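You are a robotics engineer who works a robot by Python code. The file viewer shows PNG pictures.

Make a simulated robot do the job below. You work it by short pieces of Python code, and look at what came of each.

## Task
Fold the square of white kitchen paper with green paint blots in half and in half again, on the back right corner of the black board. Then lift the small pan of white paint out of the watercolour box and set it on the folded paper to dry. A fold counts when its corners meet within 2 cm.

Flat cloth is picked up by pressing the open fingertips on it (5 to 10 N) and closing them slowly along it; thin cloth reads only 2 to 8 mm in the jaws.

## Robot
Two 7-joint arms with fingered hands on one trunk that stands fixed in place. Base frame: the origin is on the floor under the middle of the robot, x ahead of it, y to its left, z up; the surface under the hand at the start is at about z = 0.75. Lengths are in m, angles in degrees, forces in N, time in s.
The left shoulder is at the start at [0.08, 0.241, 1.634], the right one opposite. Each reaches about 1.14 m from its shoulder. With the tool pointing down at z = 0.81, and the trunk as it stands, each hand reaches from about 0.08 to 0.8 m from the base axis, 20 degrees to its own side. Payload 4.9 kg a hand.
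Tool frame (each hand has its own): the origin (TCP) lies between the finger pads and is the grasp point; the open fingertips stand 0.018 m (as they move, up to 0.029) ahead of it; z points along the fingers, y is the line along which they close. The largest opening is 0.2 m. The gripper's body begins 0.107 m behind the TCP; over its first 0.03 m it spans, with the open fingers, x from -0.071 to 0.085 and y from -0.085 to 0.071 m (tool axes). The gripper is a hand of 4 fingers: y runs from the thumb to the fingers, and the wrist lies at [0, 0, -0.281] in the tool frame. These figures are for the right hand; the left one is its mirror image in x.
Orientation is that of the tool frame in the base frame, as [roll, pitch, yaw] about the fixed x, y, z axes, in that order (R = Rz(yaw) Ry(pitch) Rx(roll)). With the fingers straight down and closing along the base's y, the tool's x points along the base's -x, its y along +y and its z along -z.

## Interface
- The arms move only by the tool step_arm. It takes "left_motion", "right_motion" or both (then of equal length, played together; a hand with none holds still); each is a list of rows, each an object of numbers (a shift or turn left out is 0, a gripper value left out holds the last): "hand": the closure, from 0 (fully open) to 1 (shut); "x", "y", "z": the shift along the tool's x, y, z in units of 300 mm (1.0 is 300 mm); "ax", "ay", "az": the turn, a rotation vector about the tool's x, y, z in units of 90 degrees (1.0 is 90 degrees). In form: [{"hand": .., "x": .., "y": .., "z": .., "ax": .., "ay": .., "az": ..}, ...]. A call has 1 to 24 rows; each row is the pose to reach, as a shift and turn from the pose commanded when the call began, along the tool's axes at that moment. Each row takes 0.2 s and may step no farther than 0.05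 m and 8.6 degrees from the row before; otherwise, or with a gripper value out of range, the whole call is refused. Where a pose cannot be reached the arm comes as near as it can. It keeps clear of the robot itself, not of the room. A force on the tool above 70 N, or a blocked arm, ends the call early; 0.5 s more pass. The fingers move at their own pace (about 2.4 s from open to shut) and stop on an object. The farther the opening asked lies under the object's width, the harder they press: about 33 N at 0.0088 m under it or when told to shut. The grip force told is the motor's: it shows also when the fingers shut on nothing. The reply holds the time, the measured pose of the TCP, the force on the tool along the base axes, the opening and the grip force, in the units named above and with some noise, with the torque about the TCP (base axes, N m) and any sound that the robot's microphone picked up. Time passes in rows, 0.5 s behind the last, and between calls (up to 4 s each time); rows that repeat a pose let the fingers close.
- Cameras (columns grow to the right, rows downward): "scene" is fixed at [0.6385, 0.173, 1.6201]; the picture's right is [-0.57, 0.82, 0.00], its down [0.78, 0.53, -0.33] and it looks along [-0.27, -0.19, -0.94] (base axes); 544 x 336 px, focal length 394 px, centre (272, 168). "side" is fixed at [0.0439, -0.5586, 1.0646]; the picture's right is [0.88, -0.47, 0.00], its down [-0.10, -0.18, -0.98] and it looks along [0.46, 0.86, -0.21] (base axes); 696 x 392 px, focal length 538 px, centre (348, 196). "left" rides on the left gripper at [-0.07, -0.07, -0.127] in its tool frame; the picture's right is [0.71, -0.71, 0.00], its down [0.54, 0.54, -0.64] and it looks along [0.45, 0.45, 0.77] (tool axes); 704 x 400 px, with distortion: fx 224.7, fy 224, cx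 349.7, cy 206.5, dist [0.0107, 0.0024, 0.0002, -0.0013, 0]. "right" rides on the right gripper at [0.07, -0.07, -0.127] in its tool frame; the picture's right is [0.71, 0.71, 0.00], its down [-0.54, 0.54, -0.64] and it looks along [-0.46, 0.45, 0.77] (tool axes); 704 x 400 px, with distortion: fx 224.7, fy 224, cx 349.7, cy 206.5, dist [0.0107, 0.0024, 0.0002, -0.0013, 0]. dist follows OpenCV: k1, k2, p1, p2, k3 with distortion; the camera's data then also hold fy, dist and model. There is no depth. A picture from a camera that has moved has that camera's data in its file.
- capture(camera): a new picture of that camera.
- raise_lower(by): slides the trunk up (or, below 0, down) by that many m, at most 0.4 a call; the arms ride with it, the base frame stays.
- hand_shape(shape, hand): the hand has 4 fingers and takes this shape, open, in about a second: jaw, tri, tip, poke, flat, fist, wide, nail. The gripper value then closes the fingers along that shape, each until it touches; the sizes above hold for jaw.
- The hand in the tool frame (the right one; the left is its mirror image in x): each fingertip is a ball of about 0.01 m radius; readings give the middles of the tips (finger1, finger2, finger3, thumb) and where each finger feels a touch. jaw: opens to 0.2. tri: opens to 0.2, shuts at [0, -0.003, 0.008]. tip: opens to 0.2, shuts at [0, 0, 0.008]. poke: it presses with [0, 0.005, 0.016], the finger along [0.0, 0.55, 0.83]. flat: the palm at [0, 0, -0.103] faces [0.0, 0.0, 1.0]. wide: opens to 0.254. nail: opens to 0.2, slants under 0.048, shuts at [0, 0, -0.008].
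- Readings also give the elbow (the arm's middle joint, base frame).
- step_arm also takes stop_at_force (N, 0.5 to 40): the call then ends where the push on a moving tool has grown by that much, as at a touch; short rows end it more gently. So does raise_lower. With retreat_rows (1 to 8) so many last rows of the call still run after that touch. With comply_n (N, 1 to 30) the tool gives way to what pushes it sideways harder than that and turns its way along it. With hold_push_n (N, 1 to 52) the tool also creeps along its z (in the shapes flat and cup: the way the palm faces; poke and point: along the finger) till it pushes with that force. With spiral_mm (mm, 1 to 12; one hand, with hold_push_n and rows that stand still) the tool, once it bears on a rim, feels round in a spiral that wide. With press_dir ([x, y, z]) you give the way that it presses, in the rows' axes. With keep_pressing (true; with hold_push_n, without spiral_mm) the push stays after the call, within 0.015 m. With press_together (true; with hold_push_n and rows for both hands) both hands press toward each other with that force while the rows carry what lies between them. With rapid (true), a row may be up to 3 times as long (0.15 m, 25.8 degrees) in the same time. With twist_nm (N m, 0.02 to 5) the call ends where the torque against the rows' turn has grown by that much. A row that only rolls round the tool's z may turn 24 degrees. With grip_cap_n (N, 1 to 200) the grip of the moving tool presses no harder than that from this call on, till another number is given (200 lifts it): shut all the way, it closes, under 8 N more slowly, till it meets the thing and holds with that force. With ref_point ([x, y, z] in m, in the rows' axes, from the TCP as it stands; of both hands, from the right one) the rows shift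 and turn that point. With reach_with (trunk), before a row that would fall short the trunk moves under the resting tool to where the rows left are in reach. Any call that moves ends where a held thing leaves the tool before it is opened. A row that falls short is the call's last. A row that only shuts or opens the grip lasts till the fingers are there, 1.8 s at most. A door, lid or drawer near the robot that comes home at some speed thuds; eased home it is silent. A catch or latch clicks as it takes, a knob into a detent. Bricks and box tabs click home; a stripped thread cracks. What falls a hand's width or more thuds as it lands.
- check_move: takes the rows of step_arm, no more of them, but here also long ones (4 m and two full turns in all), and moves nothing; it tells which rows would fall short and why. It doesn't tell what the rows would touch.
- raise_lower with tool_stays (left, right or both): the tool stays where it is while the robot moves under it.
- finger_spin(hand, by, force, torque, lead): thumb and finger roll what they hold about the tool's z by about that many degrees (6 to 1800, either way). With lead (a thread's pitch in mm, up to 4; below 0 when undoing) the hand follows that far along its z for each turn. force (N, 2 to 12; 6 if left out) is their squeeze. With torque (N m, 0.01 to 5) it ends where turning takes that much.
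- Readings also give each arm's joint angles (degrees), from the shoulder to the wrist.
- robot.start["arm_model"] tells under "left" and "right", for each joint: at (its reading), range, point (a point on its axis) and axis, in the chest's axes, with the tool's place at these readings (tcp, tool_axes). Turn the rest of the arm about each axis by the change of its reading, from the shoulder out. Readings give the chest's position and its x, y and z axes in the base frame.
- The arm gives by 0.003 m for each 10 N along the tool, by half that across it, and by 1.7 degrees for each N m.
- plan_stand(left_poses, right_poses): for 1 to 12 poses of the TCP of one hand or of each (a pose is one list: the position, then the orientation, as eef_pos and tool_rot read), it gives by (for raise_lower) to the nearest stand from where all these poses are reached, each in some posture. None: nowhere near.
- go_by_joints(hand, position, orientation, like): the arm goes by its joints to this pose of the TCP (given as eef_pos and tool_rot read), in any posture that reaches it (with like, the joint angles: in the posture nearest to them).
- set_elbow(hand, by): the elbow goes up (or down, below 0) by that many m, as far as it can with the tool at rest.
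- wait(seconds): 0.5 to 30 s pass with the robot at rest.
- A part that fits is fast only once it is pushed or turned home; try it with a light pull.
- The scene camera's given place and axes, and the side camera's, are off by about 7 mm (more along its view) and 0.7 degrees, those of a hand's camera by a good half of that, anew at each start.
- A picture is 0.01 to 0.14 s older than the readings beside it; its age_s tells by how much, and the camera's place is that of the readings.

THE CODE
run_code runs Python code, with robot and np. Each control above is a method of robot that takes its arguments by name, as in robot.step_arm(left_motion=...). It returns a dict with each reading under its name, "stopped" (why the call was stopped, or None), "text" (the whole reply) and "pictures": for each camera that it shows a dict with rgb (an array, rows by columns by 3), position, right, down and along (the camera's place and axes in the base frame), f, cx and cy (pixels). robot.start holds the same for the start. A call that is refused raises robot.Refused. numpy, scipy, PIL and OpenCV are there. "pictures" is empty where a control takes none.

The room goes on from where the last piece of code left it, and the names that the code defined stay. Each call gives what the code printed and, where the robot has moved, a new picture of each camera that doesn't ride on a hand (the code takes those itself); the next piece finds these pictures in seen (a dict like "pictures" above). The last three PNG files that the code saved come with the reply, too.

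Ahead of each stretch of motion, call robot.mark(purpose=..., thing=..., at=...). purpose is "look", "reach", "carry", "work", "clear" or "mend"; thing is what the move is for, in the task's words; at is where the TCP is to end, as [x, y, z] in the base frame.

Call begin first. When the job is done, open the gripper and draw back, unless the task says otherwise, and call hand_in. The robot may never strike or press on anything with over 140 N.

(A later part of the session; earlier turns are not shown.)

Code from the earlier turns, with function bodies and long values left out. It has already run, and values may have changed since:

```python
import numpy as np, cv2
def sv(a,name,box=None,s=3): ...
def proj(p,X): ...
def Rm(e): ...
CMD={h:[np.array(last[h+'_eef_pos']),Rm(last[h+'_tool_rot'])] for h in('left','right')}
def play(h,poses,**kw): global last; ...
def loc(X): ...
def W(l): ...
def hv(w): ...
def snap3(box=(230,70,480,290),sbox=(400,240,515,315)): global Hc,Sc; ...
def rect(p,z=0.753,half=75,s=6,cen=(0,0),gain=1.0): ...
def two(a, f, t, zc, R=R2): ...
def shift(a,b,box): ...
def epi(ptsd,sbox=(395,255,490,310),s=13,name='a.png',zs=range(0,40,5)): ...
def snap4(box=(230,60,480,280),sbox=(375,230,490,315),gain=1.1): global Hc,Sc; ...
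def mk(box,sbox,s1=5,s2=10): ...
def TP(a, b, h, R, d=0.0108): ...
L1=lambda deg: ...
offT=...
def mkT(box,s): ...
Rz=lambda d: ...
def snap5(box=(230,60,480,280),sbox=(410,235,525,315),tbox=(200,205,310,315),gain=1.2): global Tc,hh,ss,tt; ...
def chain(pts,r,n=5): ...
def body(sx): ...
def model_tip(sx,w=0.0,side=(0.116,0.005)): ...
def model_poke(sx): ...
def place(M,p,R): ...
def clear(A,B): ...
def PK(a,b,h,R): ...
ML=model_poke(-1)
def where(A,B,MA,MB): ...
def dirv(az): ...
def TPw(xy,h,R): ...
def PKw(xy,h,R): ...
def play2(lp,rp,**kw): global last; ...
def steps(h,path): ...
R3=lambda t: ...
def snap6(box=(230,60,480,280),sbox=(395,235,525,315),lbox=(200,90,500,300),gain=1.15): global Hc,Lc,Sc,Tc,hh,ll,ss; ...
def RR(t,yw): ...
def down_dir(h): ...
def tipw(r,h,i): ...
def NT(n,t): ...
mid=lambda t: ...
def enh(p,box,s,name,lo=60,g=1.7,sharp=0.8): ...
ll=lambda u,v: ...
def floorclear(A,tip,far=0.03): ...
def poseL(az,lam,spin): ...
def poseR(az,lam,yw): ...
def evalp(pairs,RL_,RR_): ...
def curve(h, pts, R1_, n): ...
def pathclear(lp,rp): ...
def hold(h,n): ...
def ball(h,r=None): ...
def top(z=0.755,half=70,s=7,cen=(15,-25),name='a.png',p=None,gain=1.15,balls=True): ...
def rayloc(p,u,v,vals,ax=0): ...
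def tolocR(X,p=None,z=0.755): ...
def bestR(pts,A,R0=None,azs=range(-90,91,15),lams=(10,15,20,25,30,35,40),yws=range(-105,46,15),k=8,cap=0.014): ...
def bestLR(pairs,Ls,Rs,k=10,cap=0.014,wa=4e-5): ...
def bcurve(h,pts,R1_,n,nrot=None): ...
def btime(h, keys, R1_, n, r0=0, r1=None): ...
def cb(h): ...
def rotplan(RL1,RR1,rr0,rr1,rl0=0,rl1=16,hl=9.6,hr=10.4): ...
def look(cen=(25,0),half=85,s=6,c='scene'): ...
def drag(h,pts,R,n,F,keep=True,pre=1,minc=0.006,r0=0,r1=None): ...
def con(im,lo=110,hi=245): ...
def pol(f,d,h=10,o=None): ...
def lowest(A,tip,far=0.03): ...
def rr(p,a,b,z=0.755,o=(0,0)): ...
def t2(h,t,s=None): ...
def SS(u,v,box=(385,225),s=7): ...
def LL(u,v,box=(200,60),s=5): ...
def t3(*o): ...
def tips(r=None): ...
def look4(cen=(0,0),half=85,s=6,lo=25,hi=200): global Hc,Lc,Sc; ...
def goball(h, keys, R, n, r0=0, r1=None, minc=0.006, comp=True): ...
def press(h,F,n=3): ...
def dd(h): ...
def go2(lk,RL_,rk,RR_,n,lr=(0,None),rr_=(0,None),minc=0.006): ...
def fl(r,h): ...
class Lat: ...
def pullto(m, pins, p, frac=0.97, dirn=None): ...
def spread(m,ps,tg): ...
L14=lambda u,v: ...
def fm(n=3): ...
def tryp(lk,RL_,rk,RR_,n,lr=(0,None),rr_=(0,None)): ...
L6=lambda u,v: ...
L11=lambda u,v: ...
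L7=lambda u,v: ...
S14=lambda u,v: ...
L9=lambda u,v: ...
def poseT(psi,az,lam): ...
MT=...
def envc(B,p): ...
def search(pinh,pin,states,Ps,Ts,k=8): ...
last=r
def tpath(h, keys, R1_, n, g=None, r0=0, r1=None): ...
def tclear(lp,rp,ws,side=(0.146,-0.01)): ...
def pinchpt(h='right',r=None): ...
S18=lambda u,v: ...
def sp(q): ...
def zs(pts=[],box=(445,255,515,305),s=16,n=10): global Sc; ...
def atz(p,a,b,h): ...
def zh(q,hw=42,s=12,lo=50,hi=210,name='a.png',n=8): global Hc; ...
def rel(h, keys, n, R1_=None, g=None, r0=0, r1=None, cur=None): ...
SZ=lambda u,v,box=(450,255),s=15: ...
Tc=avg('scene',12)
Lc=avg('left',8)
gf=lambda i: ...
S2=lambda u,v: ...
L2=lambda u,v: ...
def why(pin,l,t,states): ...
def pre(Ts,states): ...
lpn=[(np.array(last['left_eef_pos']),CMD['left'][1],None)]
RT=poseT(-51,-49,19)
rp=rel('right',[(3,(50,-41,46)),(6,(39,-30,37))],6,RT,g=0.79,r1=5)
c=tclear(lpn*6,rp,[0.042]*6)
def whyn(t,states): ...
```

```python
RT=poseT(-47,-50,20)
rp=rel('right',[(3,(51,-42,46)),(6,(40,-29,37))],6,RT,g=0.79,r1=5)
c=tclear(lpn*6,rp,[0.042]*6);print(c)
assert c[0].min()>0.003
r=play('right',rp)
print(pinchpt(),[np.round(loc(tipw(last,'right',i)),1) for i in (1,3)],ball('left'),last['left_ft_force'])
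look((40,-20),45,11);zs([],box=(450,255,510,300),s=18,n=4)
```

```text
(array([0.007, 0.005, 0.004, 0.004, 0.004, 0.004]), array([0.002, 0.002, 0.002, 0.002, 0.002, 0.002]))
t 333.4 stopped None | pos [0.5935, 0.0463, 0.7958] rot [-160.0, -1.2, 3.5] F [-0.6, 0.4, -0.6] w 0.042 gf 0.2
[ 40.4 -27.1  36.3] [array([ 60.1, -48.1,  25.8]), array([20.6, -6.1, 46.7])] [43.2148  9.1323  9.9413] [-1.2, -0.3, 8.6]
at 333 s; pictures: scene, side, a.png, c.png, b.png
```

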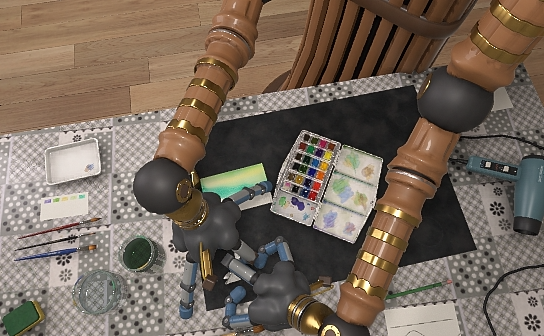

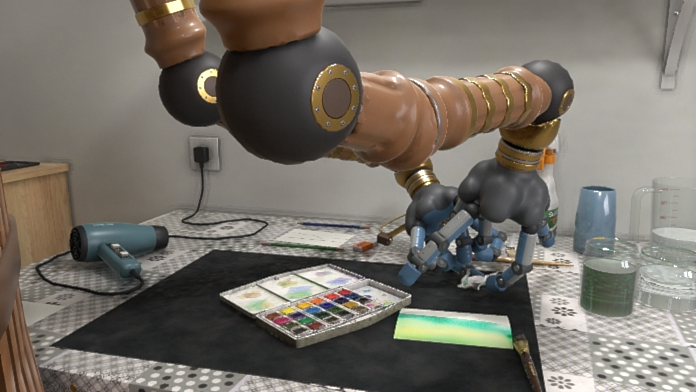

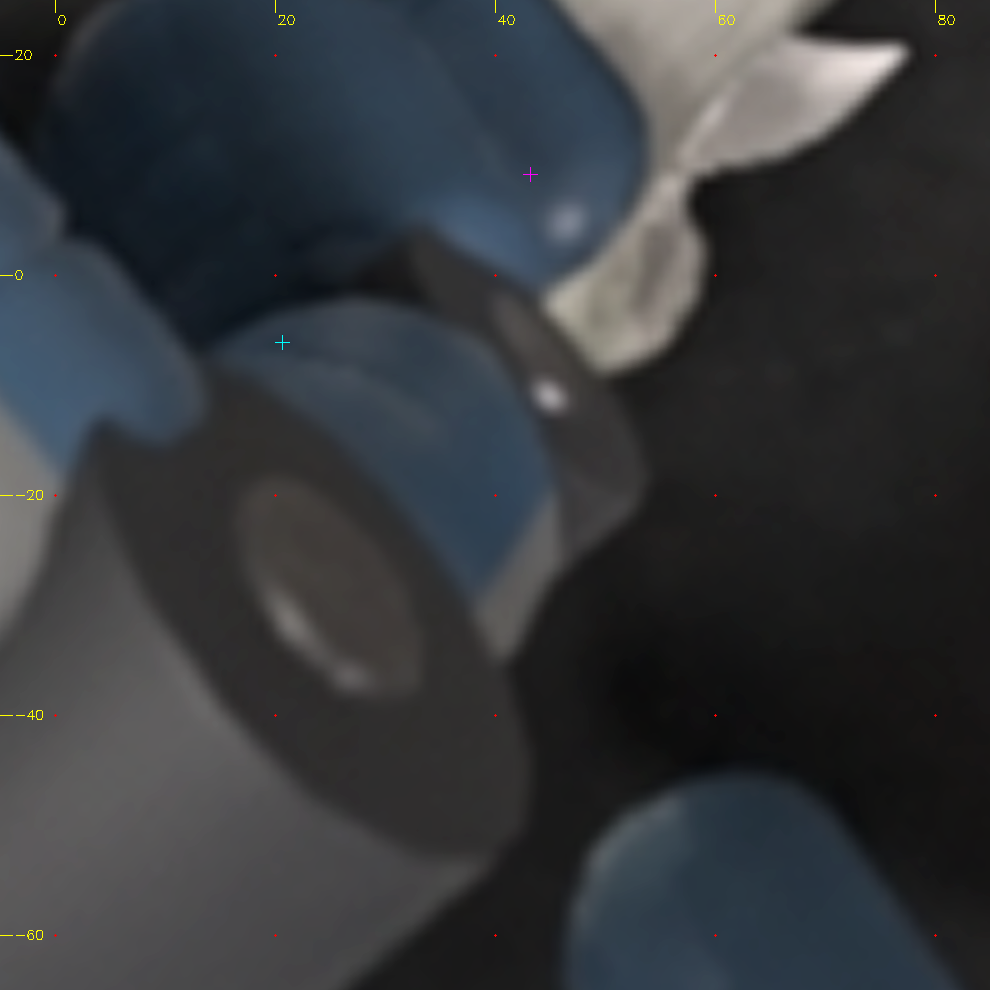

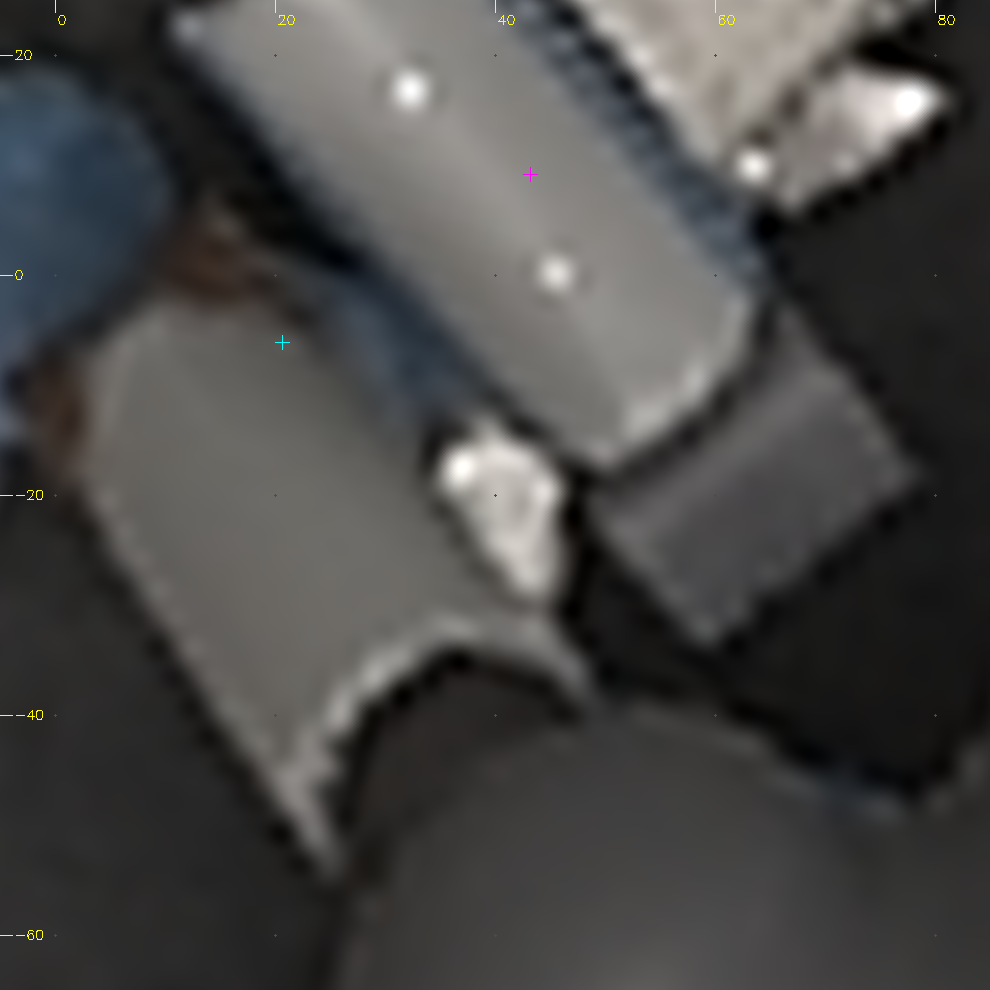

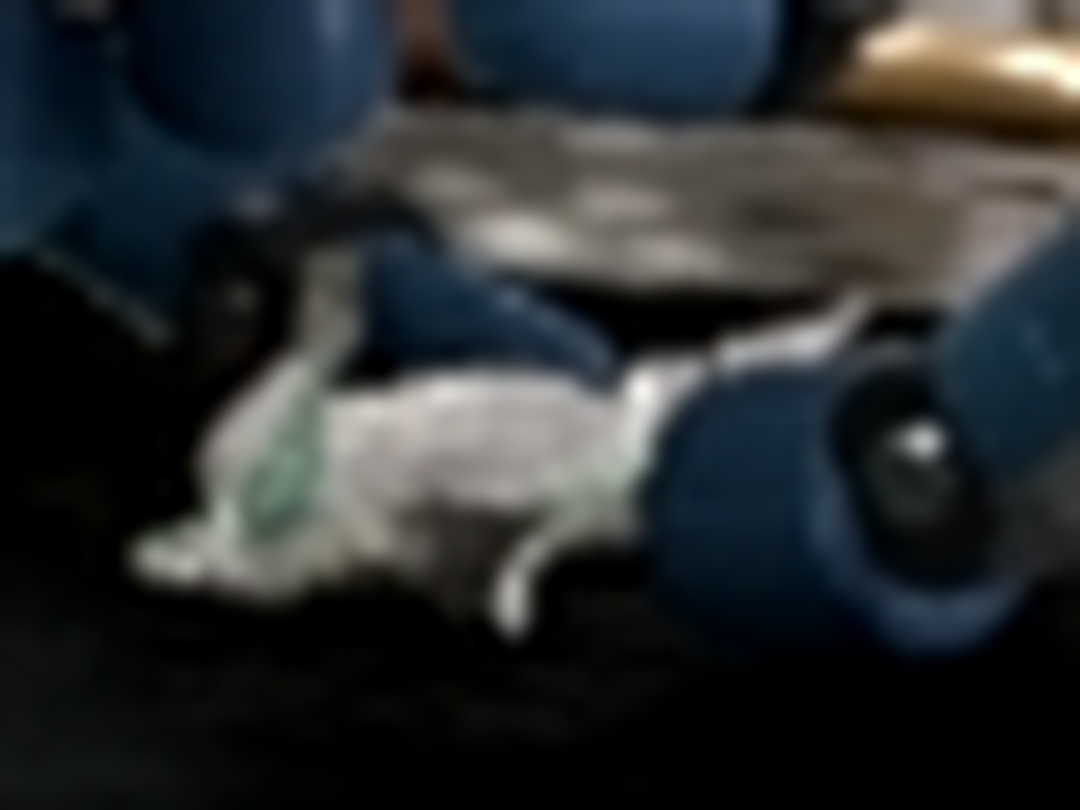

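```python
rp=rel('right',[(3,(39.5,-27,21.8))],3)
print(tclear(lpn*3,rp,[0.042]*3))
r=play('right',rp)
print(pinchpt(),[np.round(loc(tipw(last,'right',i)),1) for i in (1,3)],ball('left'),last['left_ft_force'])
look((40,-20),45,11);zs([loc(tipw(last,'right',1)),loc(tipw(last,'right',3)),pinchpt()],box=(450,255,510,300),s=18,n=4)
```

```text
(array([0.004, 0.004, 0.005]), array([0.002, 0.002, 0.002]))
t 334.5 stopped None | pos [0.5906, 0.047, 0.7828] rot [-160.0, -1.2, 3.5] F [0.6, 0.2, -0.4] w 0.042 gf 0.0
[ 37.7 -28.4  23.3] [array([ 57.5, -49.4,  12.8]), array([18. , -7.4, 33.7])] [41.6873  9.84    8.9759] [0.5, -0.6, 8.2]
at 334 s; pictures: scene, side, a.png, c.png, b.png
```

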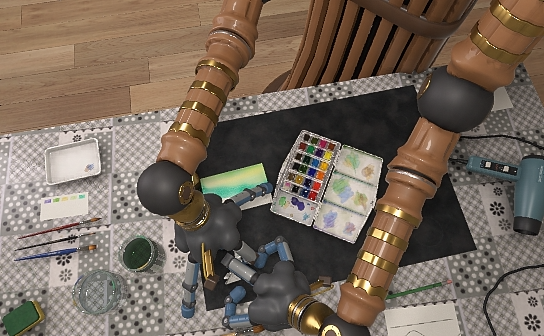

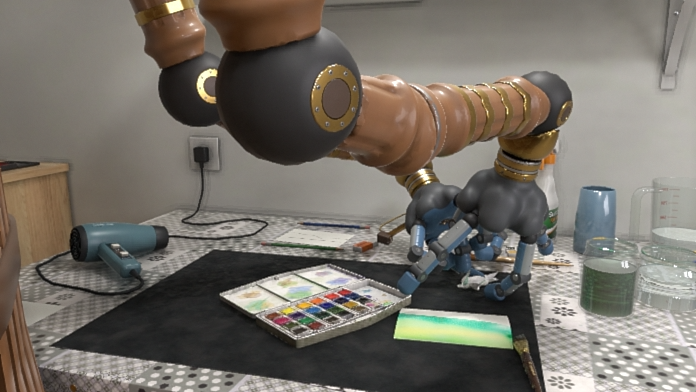

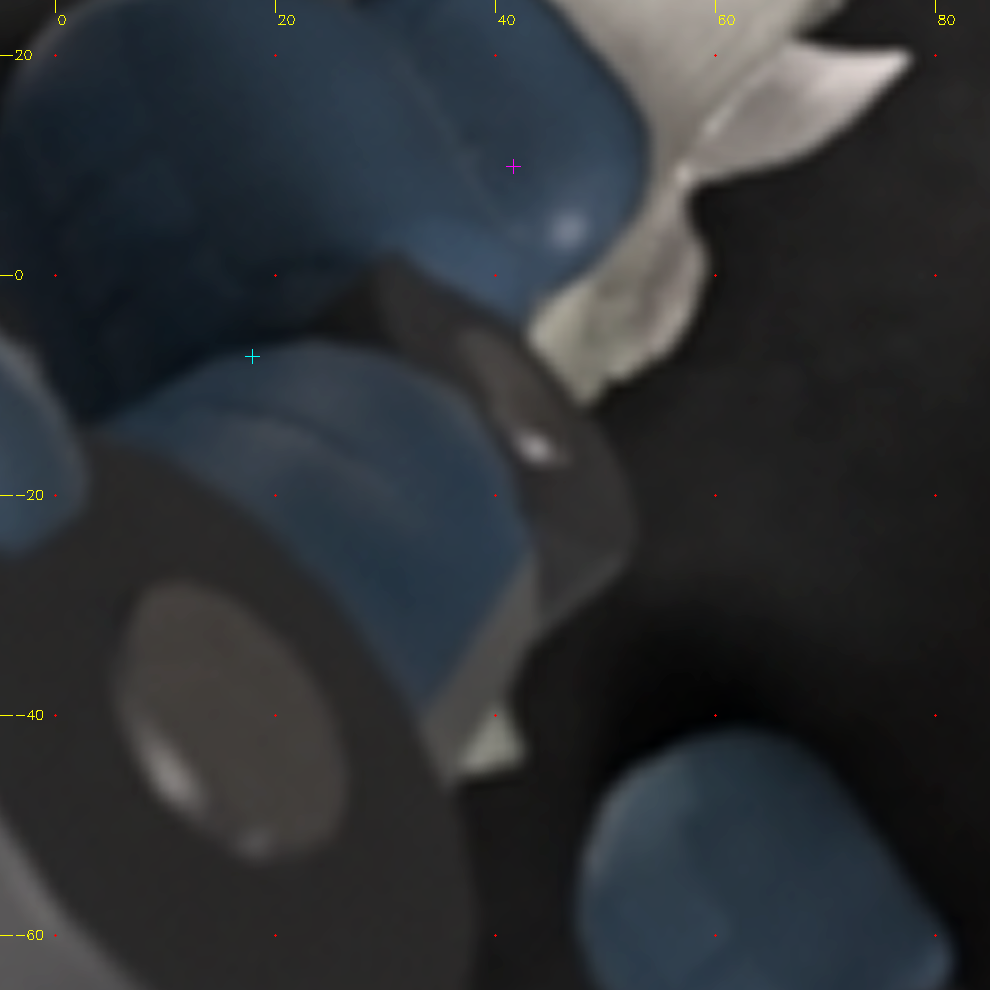

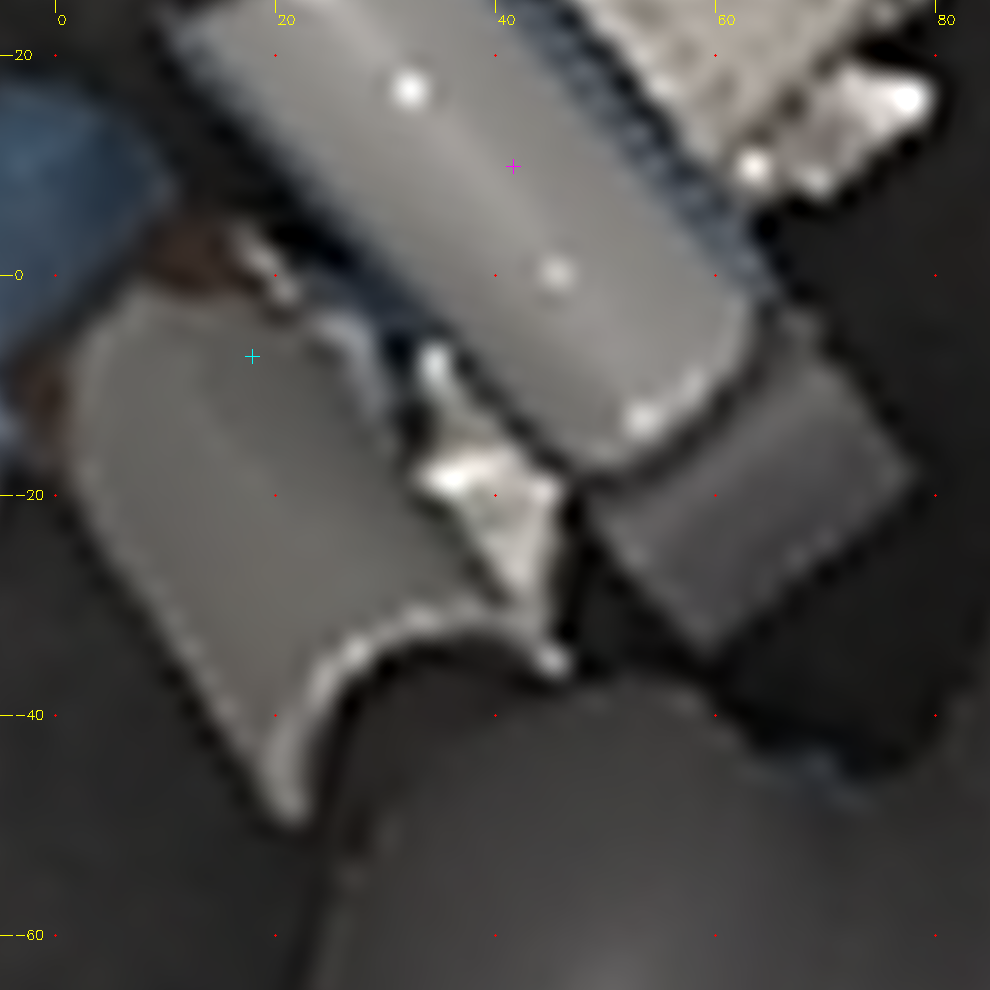

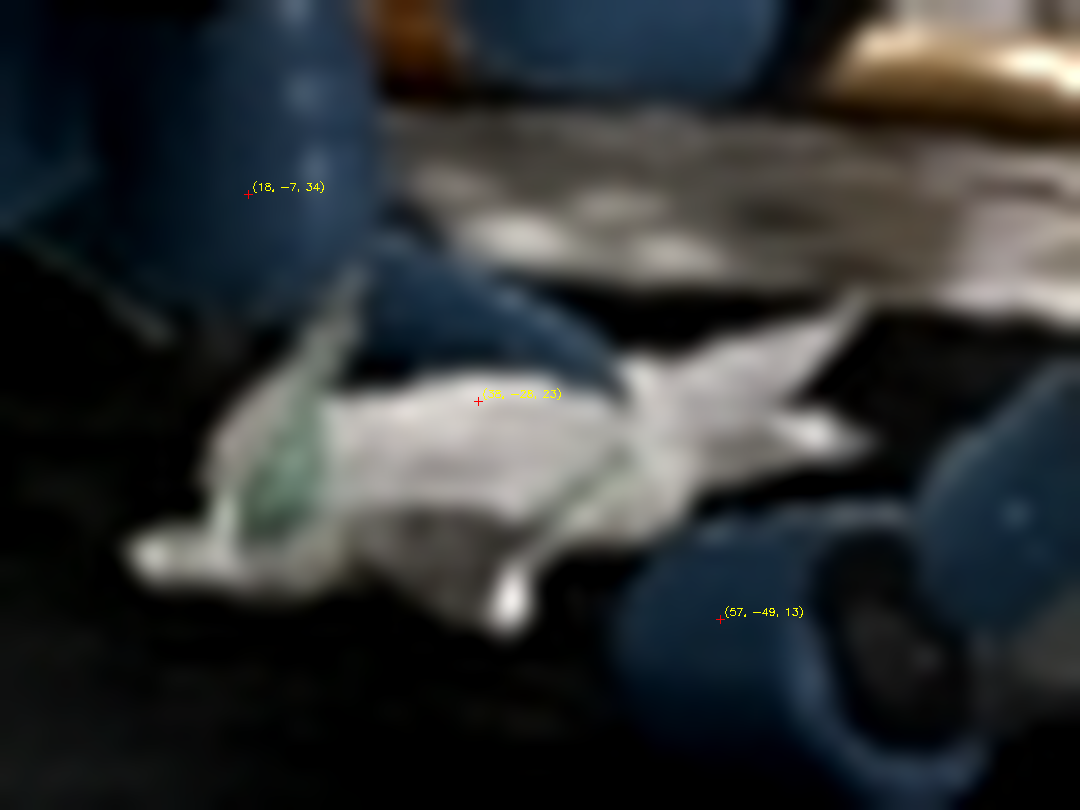

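```python
RT=poseT(-52,-52,20)
robot.mark(purpose='work',thing='kitchen paper',at=[float(x) for x in TP(39,-29,21,RT)])
gs=[0.79,0.82,0.86,0.90]
rp=rel('right',[(1,(38.7,-27.7,21.5)),(4,(39,-28.5,20))],4,RT,g=lambda i:gs[i-1],r1=2)
print(tclear(lpn*4,rp,[0.042,0.036,0.028,0.02]))
r=play('right',rp)
print(pinchpt(),[np.round(loc(tipw(last,'right',i)),1) for i in (1,3)],ball('left'),last['left_ft_force'])
look((40,-20),45,11);zs([loc(tipw(last,'right',1)),loc(tipw(last,'right',3)),pinchpt()],box=(450,255,510,300),s=18,n=4)
```

```text
(array([ 0.001, -0.   ,  0.   ,  0.   ]), array([0.002, 0.002, 0.002, 0.002]))
t 337.0 stopped None | pos [0.5934, 0.0458, 0.7779] rot [-159.9, -0.3, -1.5] F [0.1, -0.1, 0.5] w 0.0214 gf 5.8
[ 40.6 -27.4  22.6] [array([ 48.5, -37.1,  18.2]), array([ 32.8, -17.8,  27. ])] [42.0983  9.1891  8.4885] [-0.2, 0.6, 5.3]
at 337 s; pictures: scene, side, a.png, c.png, b.png
```

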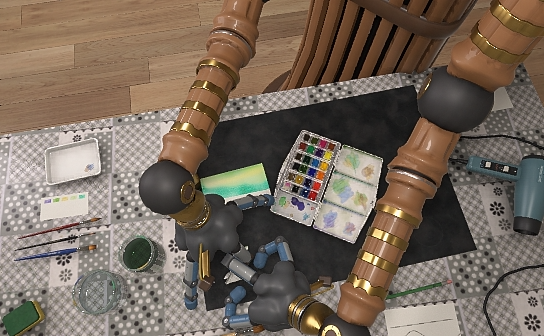

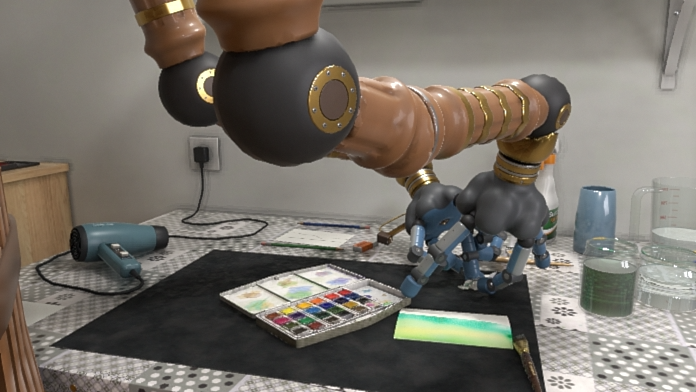

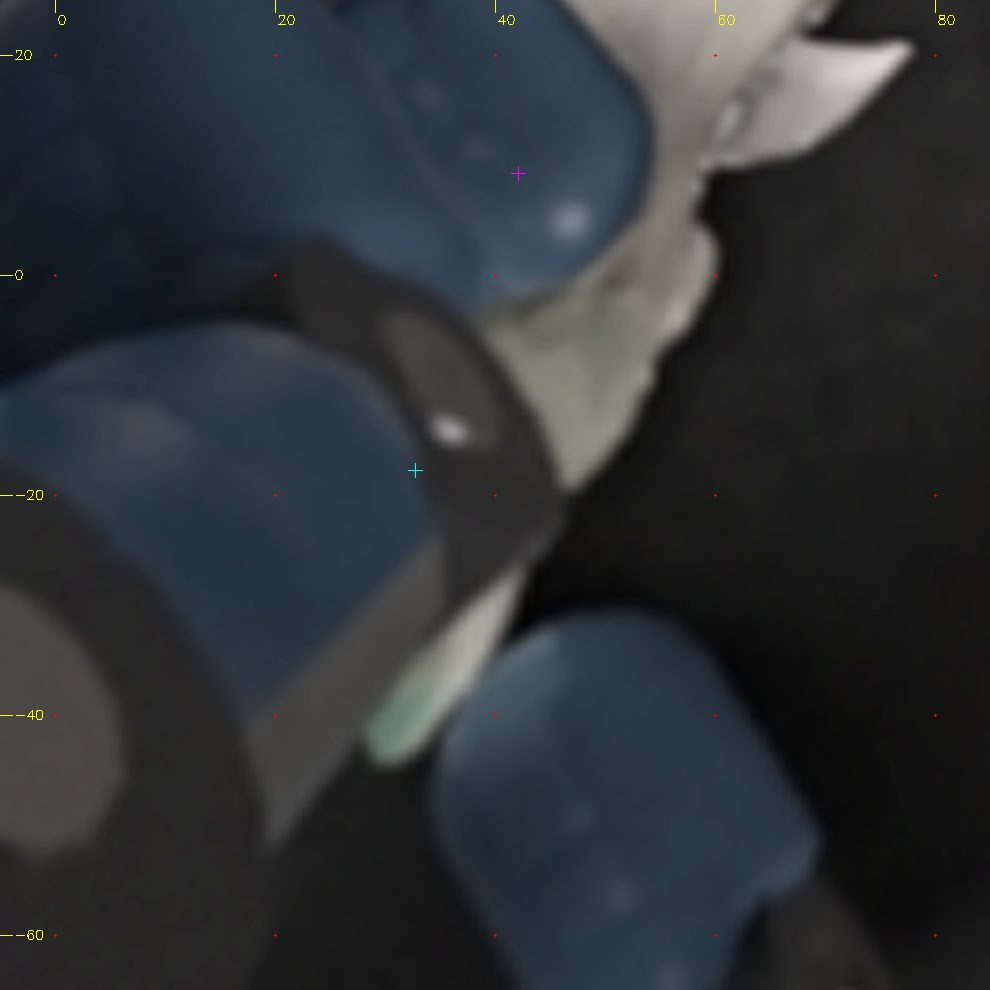

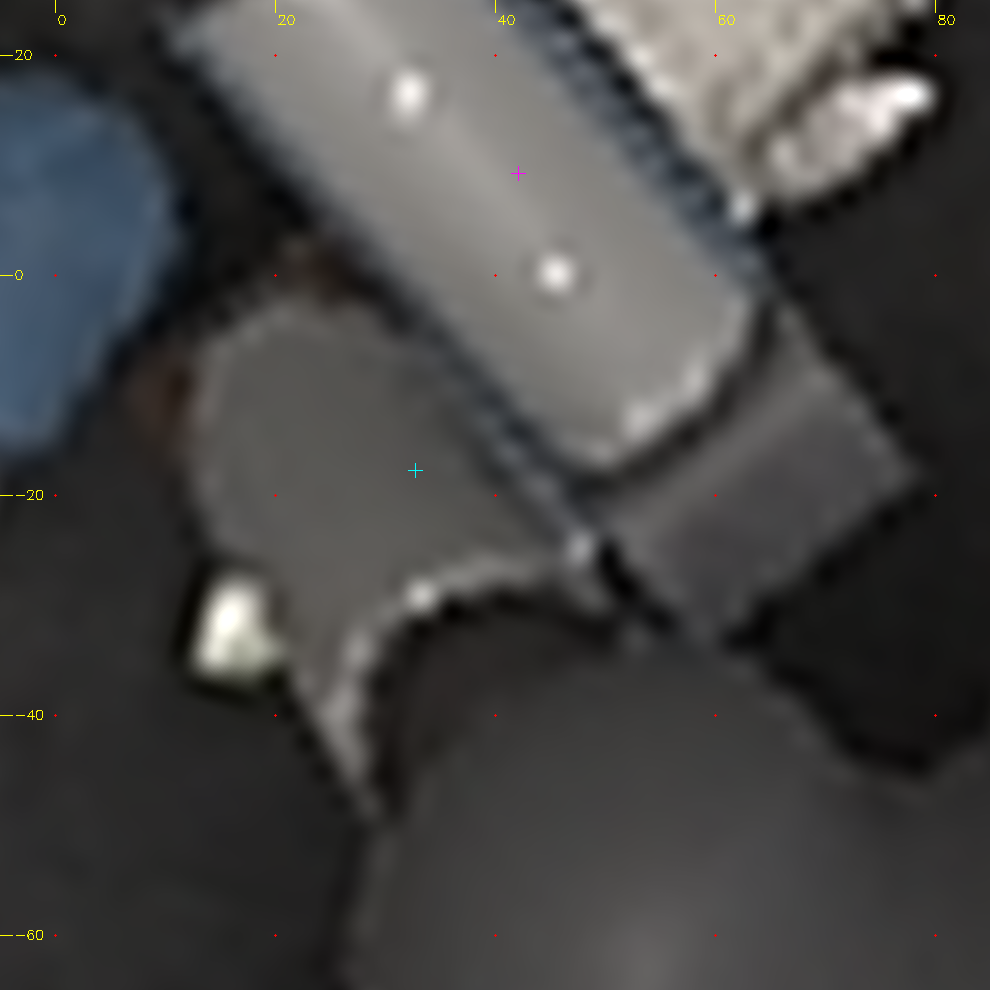

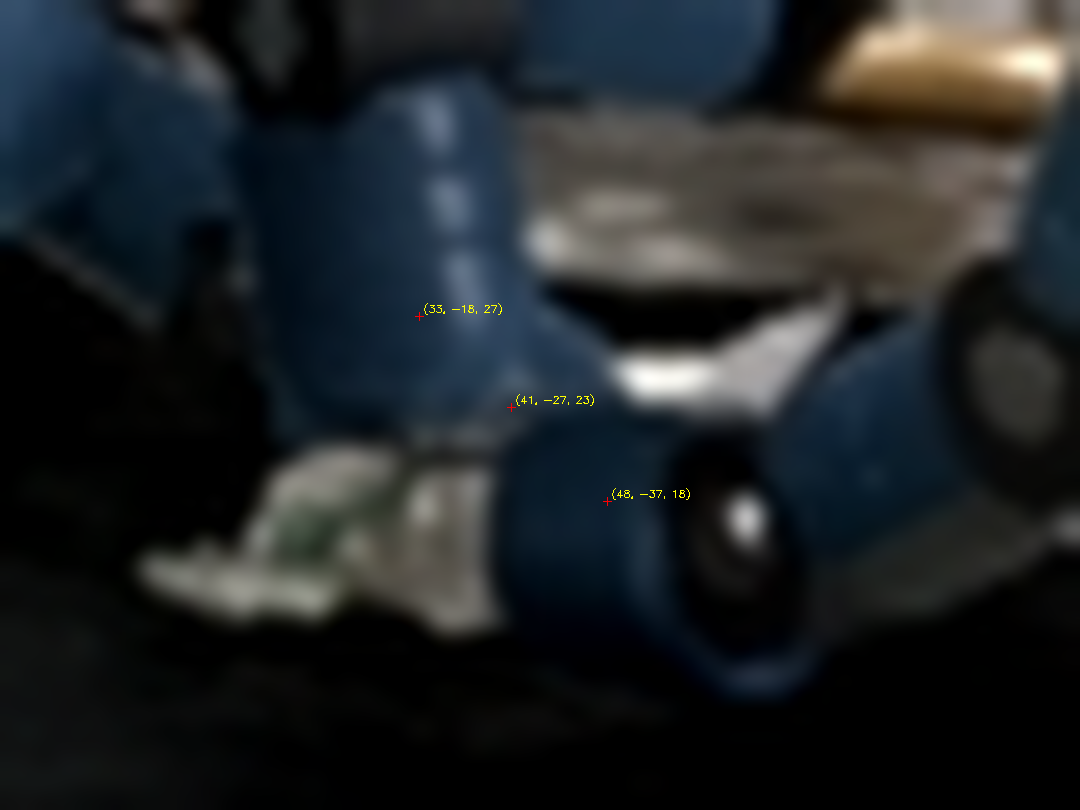

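```python
print(last['text'][last['text'].find('right_eef_pos'):][:700])
u,v=proj(Lc,W((38,-28,18)));lb=(int(u-45),int(v-40),int(u+45),int(v+40))
sv(con(Lc['rgb'],5,200),'c.png',lb,11)
zs([],box=(458,268,492,296),s=30,n=8)
zh((40,-30,18),36,13,lo=15,hi=200,n=4)
```

```text
right_eef_pos: [0.5934, 0.0458, 0.7779]
right_tool_rot: [-159.9, -0.3, -1.5]
right_ft_force: [0.1, -0.1, 0.5]
right_torque: [0.0, -0.01, 0.0]
right_grip_width: 0.0214
right_finger_force: 5.8
right_shape: tip
right_fingertips: [[0.1307, 0.0002, -0.0011], [0.0003, 0.0113, 0.0041], [-0.1332, 0.0005, -0.0031], [-0.0002, -0.0151, 0.0044]]
right_joint angles: [-38.1, 11.8, 21.5, 81.9, 14.6, -86.1, 108.0]
right_elbow: [0.1939, -0.1709, 1.0639]
right joints allow a turn about the tool's z of: [70.0, -280.0]
trunk travel left (down, up): [-0.512, 0.328]
chest position: [0.0047, 0.0016, 1.4937]
chest axes: [[1.0, 0.0001, -0.0031], [-0.0001, 1.0, -0.0007], [0.0031, 0.0007, 1.0]]
at 337 s; pictures: c.png, b.png, a.png
```

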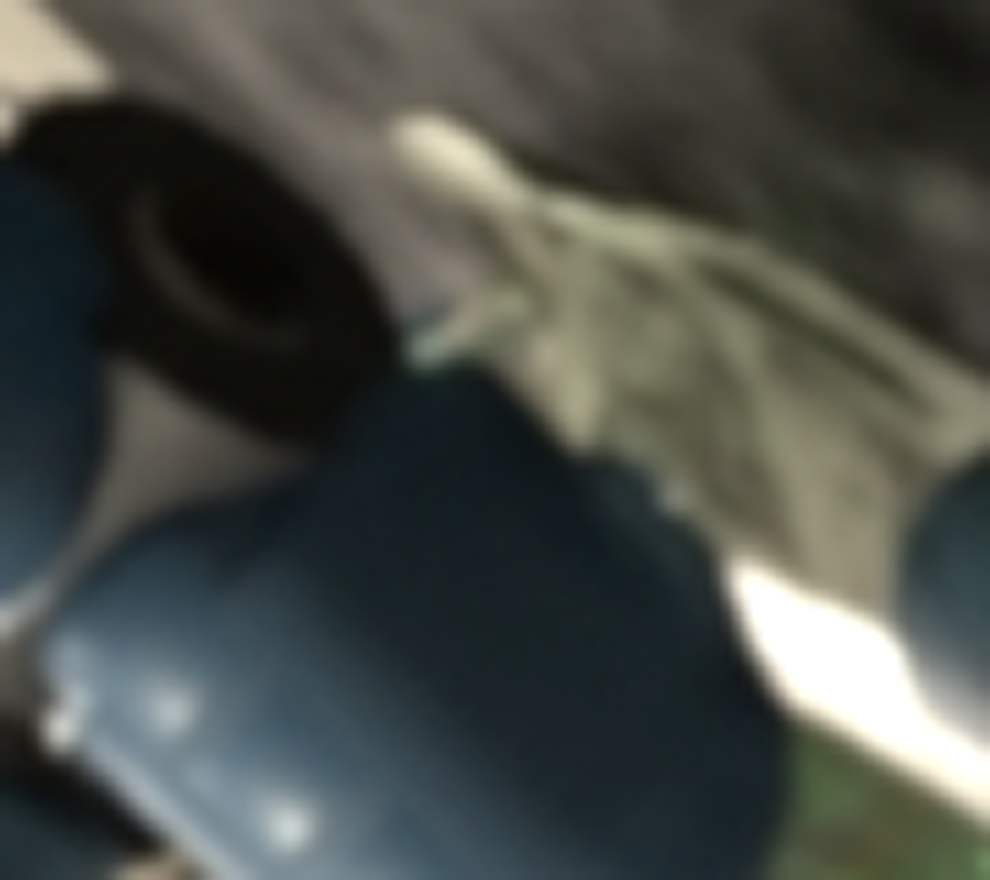

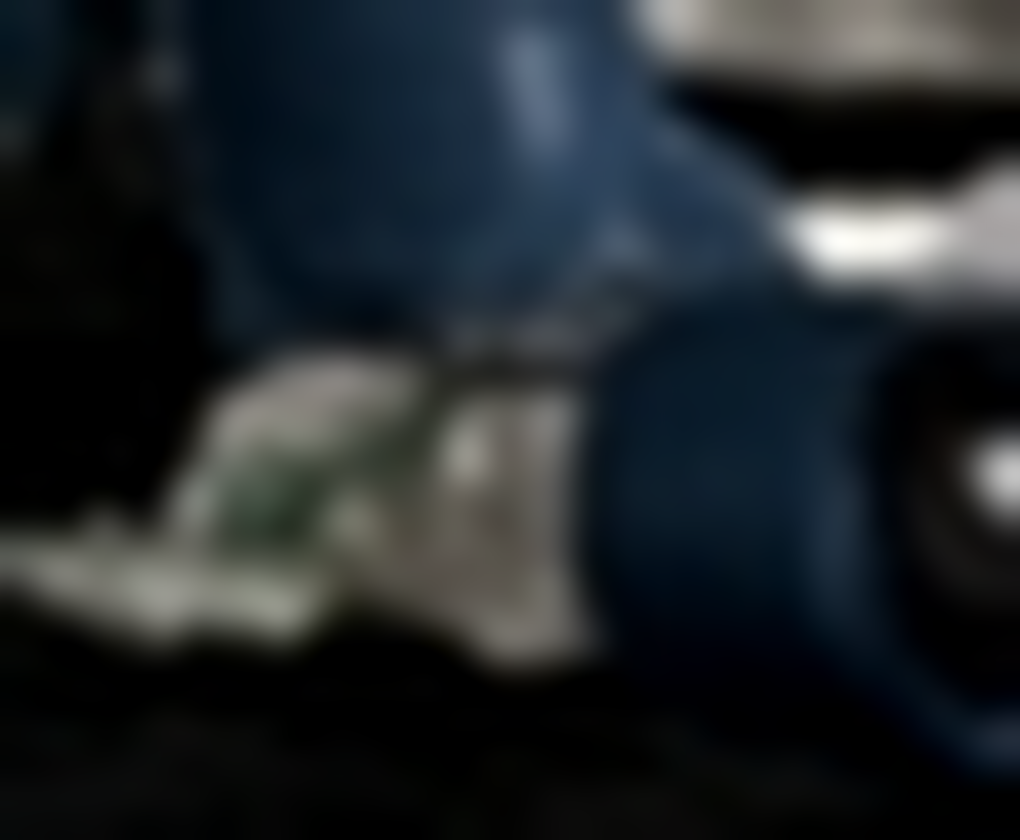

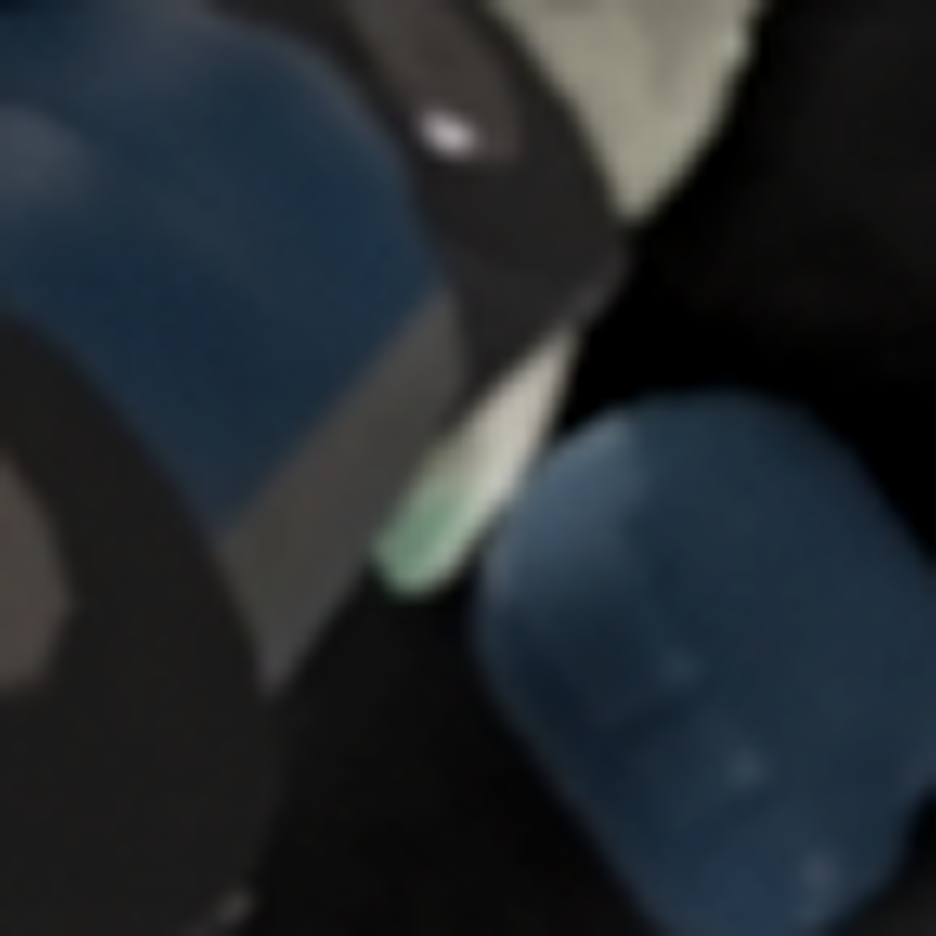

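```python
p,R_=CMD['right']
r=play('right',[(p,R_,1.0)]*4)
print(pinchpt(),[np.round(loc(tipw(last,'right',i)),1) for i in (1,3)],ball('left'),last['left_ft_force'],last['right_fingertips'])
look((40,-20),45,11);zs([loc(tipw(last,'right',1)),loc(tipw(last,'right',3)),pinchpt()],box=(450,255,510,300),s=18,n=4)
```

```text
t 338.3 stopped None | pos [0.5935, 0.0456, 0.778] rot [-159.9, -0.3, -1.5] F [0.1, -0.1, 0.1] w 0.0212 gf 5.3
[ 40.8 -27.5  22.7] [array([ 48.7, -37.2,  18.3]), array([ 33. , -17.8,  27.1])] [42.1616  9.1118  7.9885] [-0.3, 0.8, 6.2] [[0.116, 0.0003, 0.0063], [0.0003, 0.0113, 0.0041], [-0.1157, 0.0001, 0.0061], [-0.0002, -0.0151, 0.0044]]
at 338 s; pictures: scene, side, a.png, c.png, b.png
```

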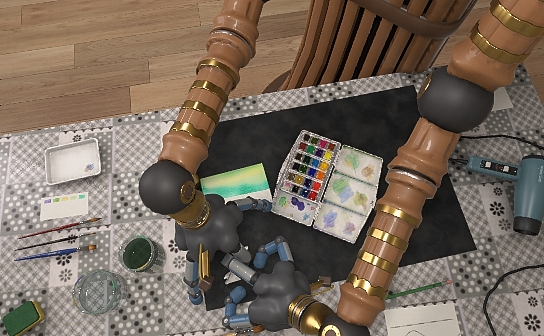

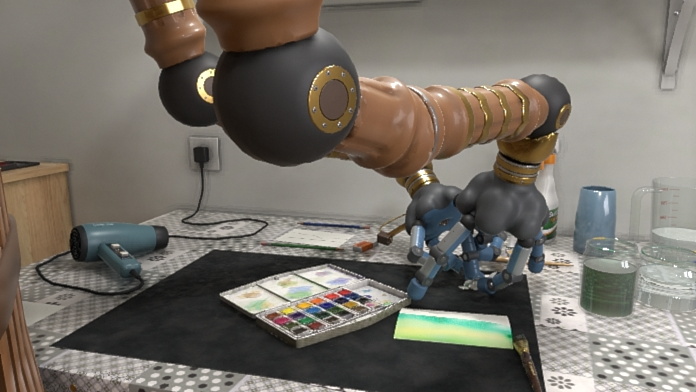

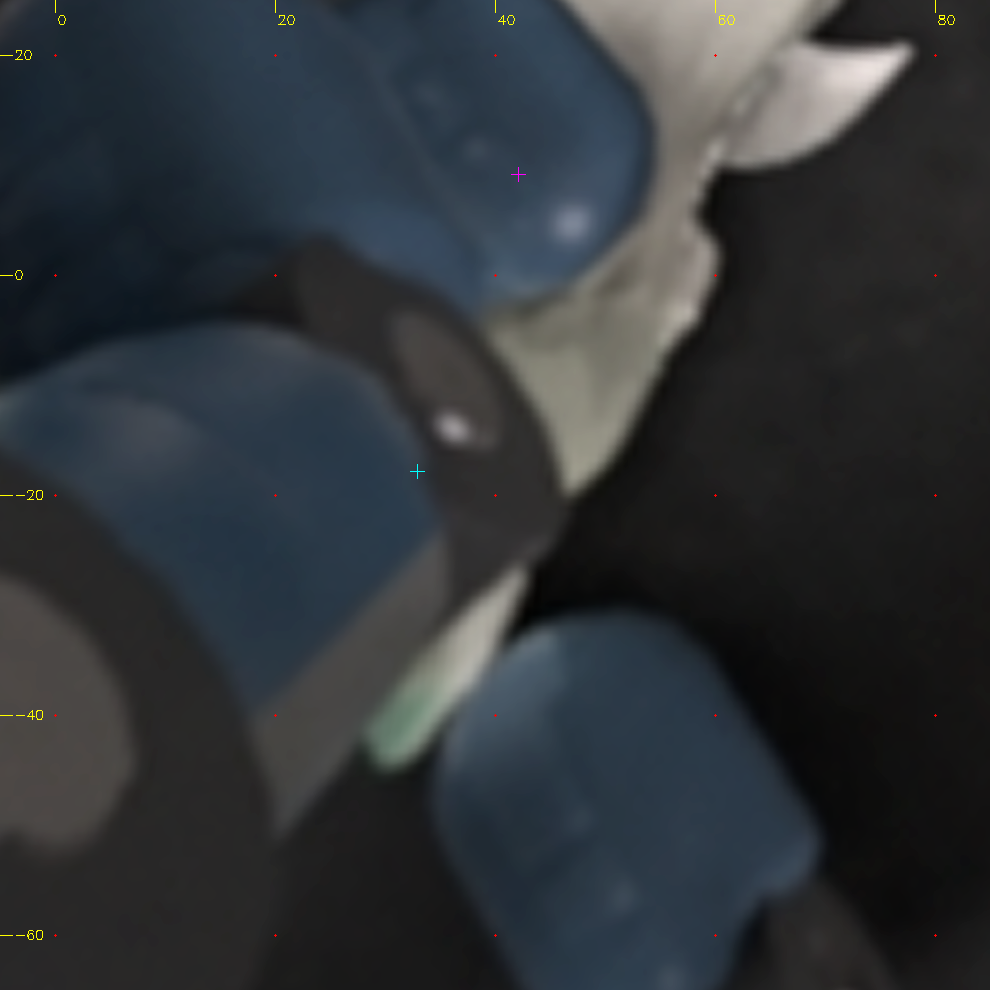

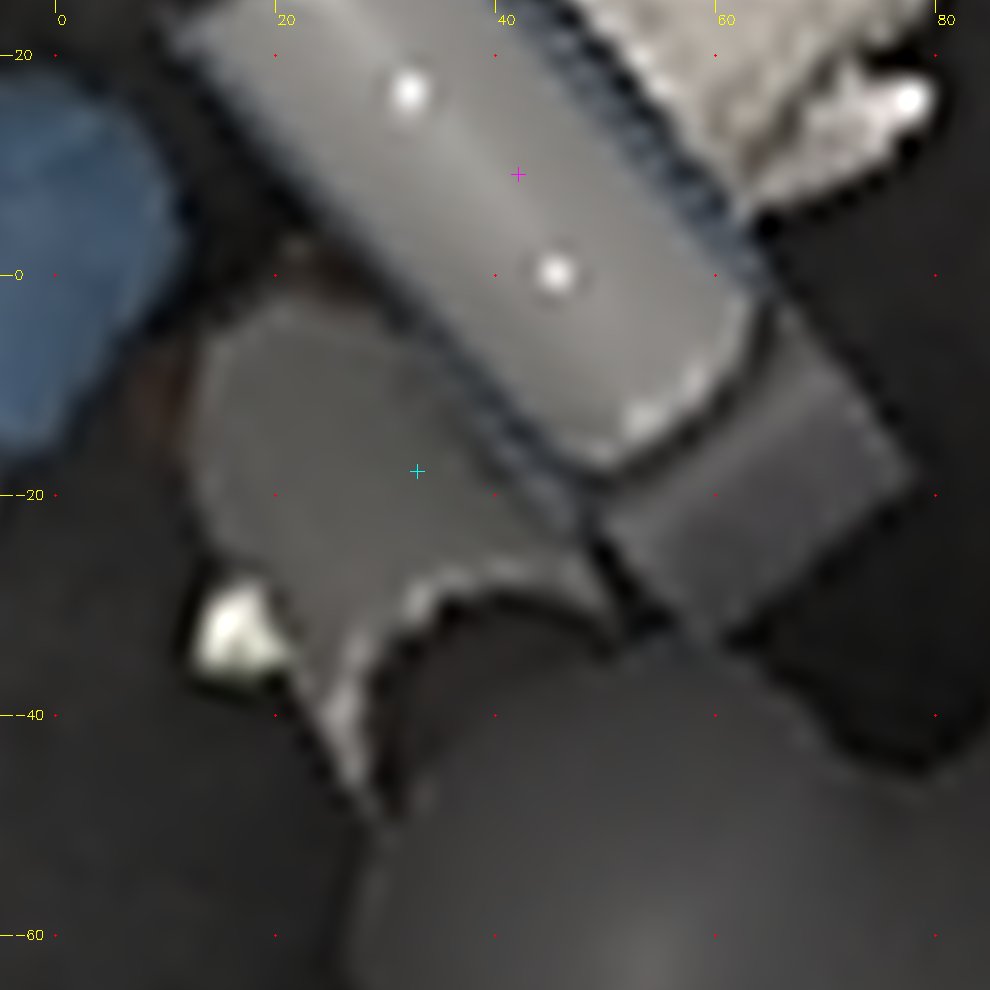

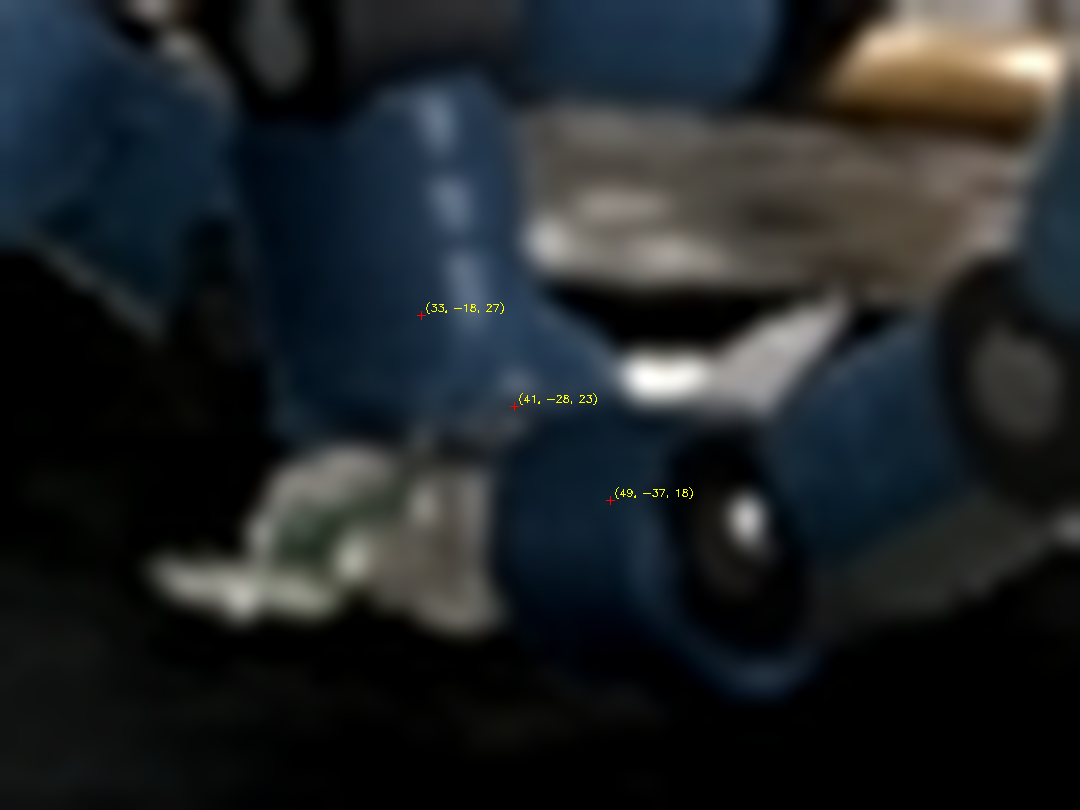

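```python
res=[]
for t in [(-60,-56,40),(-65,-60,38),(-70,-66,40),(-60,-54,34),(-55,-50,36),(-65,-58,34),(-60,-52,38)]:
    for k1,k2 in [((52,-26,31),(70,-10,37)),((54,-28,31),(74,-12,37)),((50,-26,32),(68,-14,38))]:
        for r0_,r1_ in [(0,6),(1,7),(0,8)]:
            rp=rel('right',[(2,k1),(5,k2),(8,(79,8,35)),(10,(80,23,30))],10,poseT(*t),r0=r0_,r1=r1_)
            c=tclear(lpn*10,rp,[0.006]*10,side=(0.116,0.006));res.append((float(c[0][1:].min()),float(c[1].min()),t,k1,r0_,r1_,c[0].tolist()))
res.sort(reverse=True)
for q in res[:8]:print(q)
```

```text
(-0.009, 0.002, (-60, -56, 40), (54, -28, 31), 0, 6, [-0.004, -0.007, -0.009, -0.007, -0.0, 0.004, 0.006, 0.009, 0.014, 0.006])
(-0.01, 0.002, (-55, -50, 36), (54, -28, 31), 0, 6, [-0.004, -0.008, -0.01, -0.009, -0.002, 0.002, 0.004, 0.008, 0.013, 0.011])
(-0.01, 0.002, (-60, -52, 38), (54, -28, 31), 0, 6, [-0.005, -0.008, -0.01, -0.007, -0.0, 0.005, 0.007, 0.01, 0.015, 0.008])
(-0.01, 0.002, (-60, -56, 40), (54, -28, 31), 0, 8, [-0.004, -0.008, -0.01, -0.009, -0.003, 0.002, 0.005, 0.009, 0.014, 0.006])
(-0.01, 0.002, (-60, -56, 40), (50, -26, 32), 0, 6, [-0.004, -0.007, -0.01, -0.01, -0.005, -0.0, 0.004, 0.009, 0.014, 0.006])
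(-0.01, 0.002, (-65, -60, 38), (54, -28, 31), 0, 6, [-0.004, -0.008, -0.01, -0.007, -0.0, 0.004, 0.007, 0.01, 0.005, -0.002])
(-0.011, 0.002, (-60, -52, 38), (54, -28, 31), 0, 8, [-0.004, -0.009, -0.011, -0.009, -0.003, 0.002, 0.006, 0.01, 0.015, 0.008])
(-0.011, 0.002, (-60, -52, 38), (50, -26, 32), 0, 6, [-0.004, -0.008, -0.011, -0.011, -0.006, 0.0, 0.005, 0.01, 0.016, 0.008])
at 338 s; pictures: none, as the robot has not moved
```

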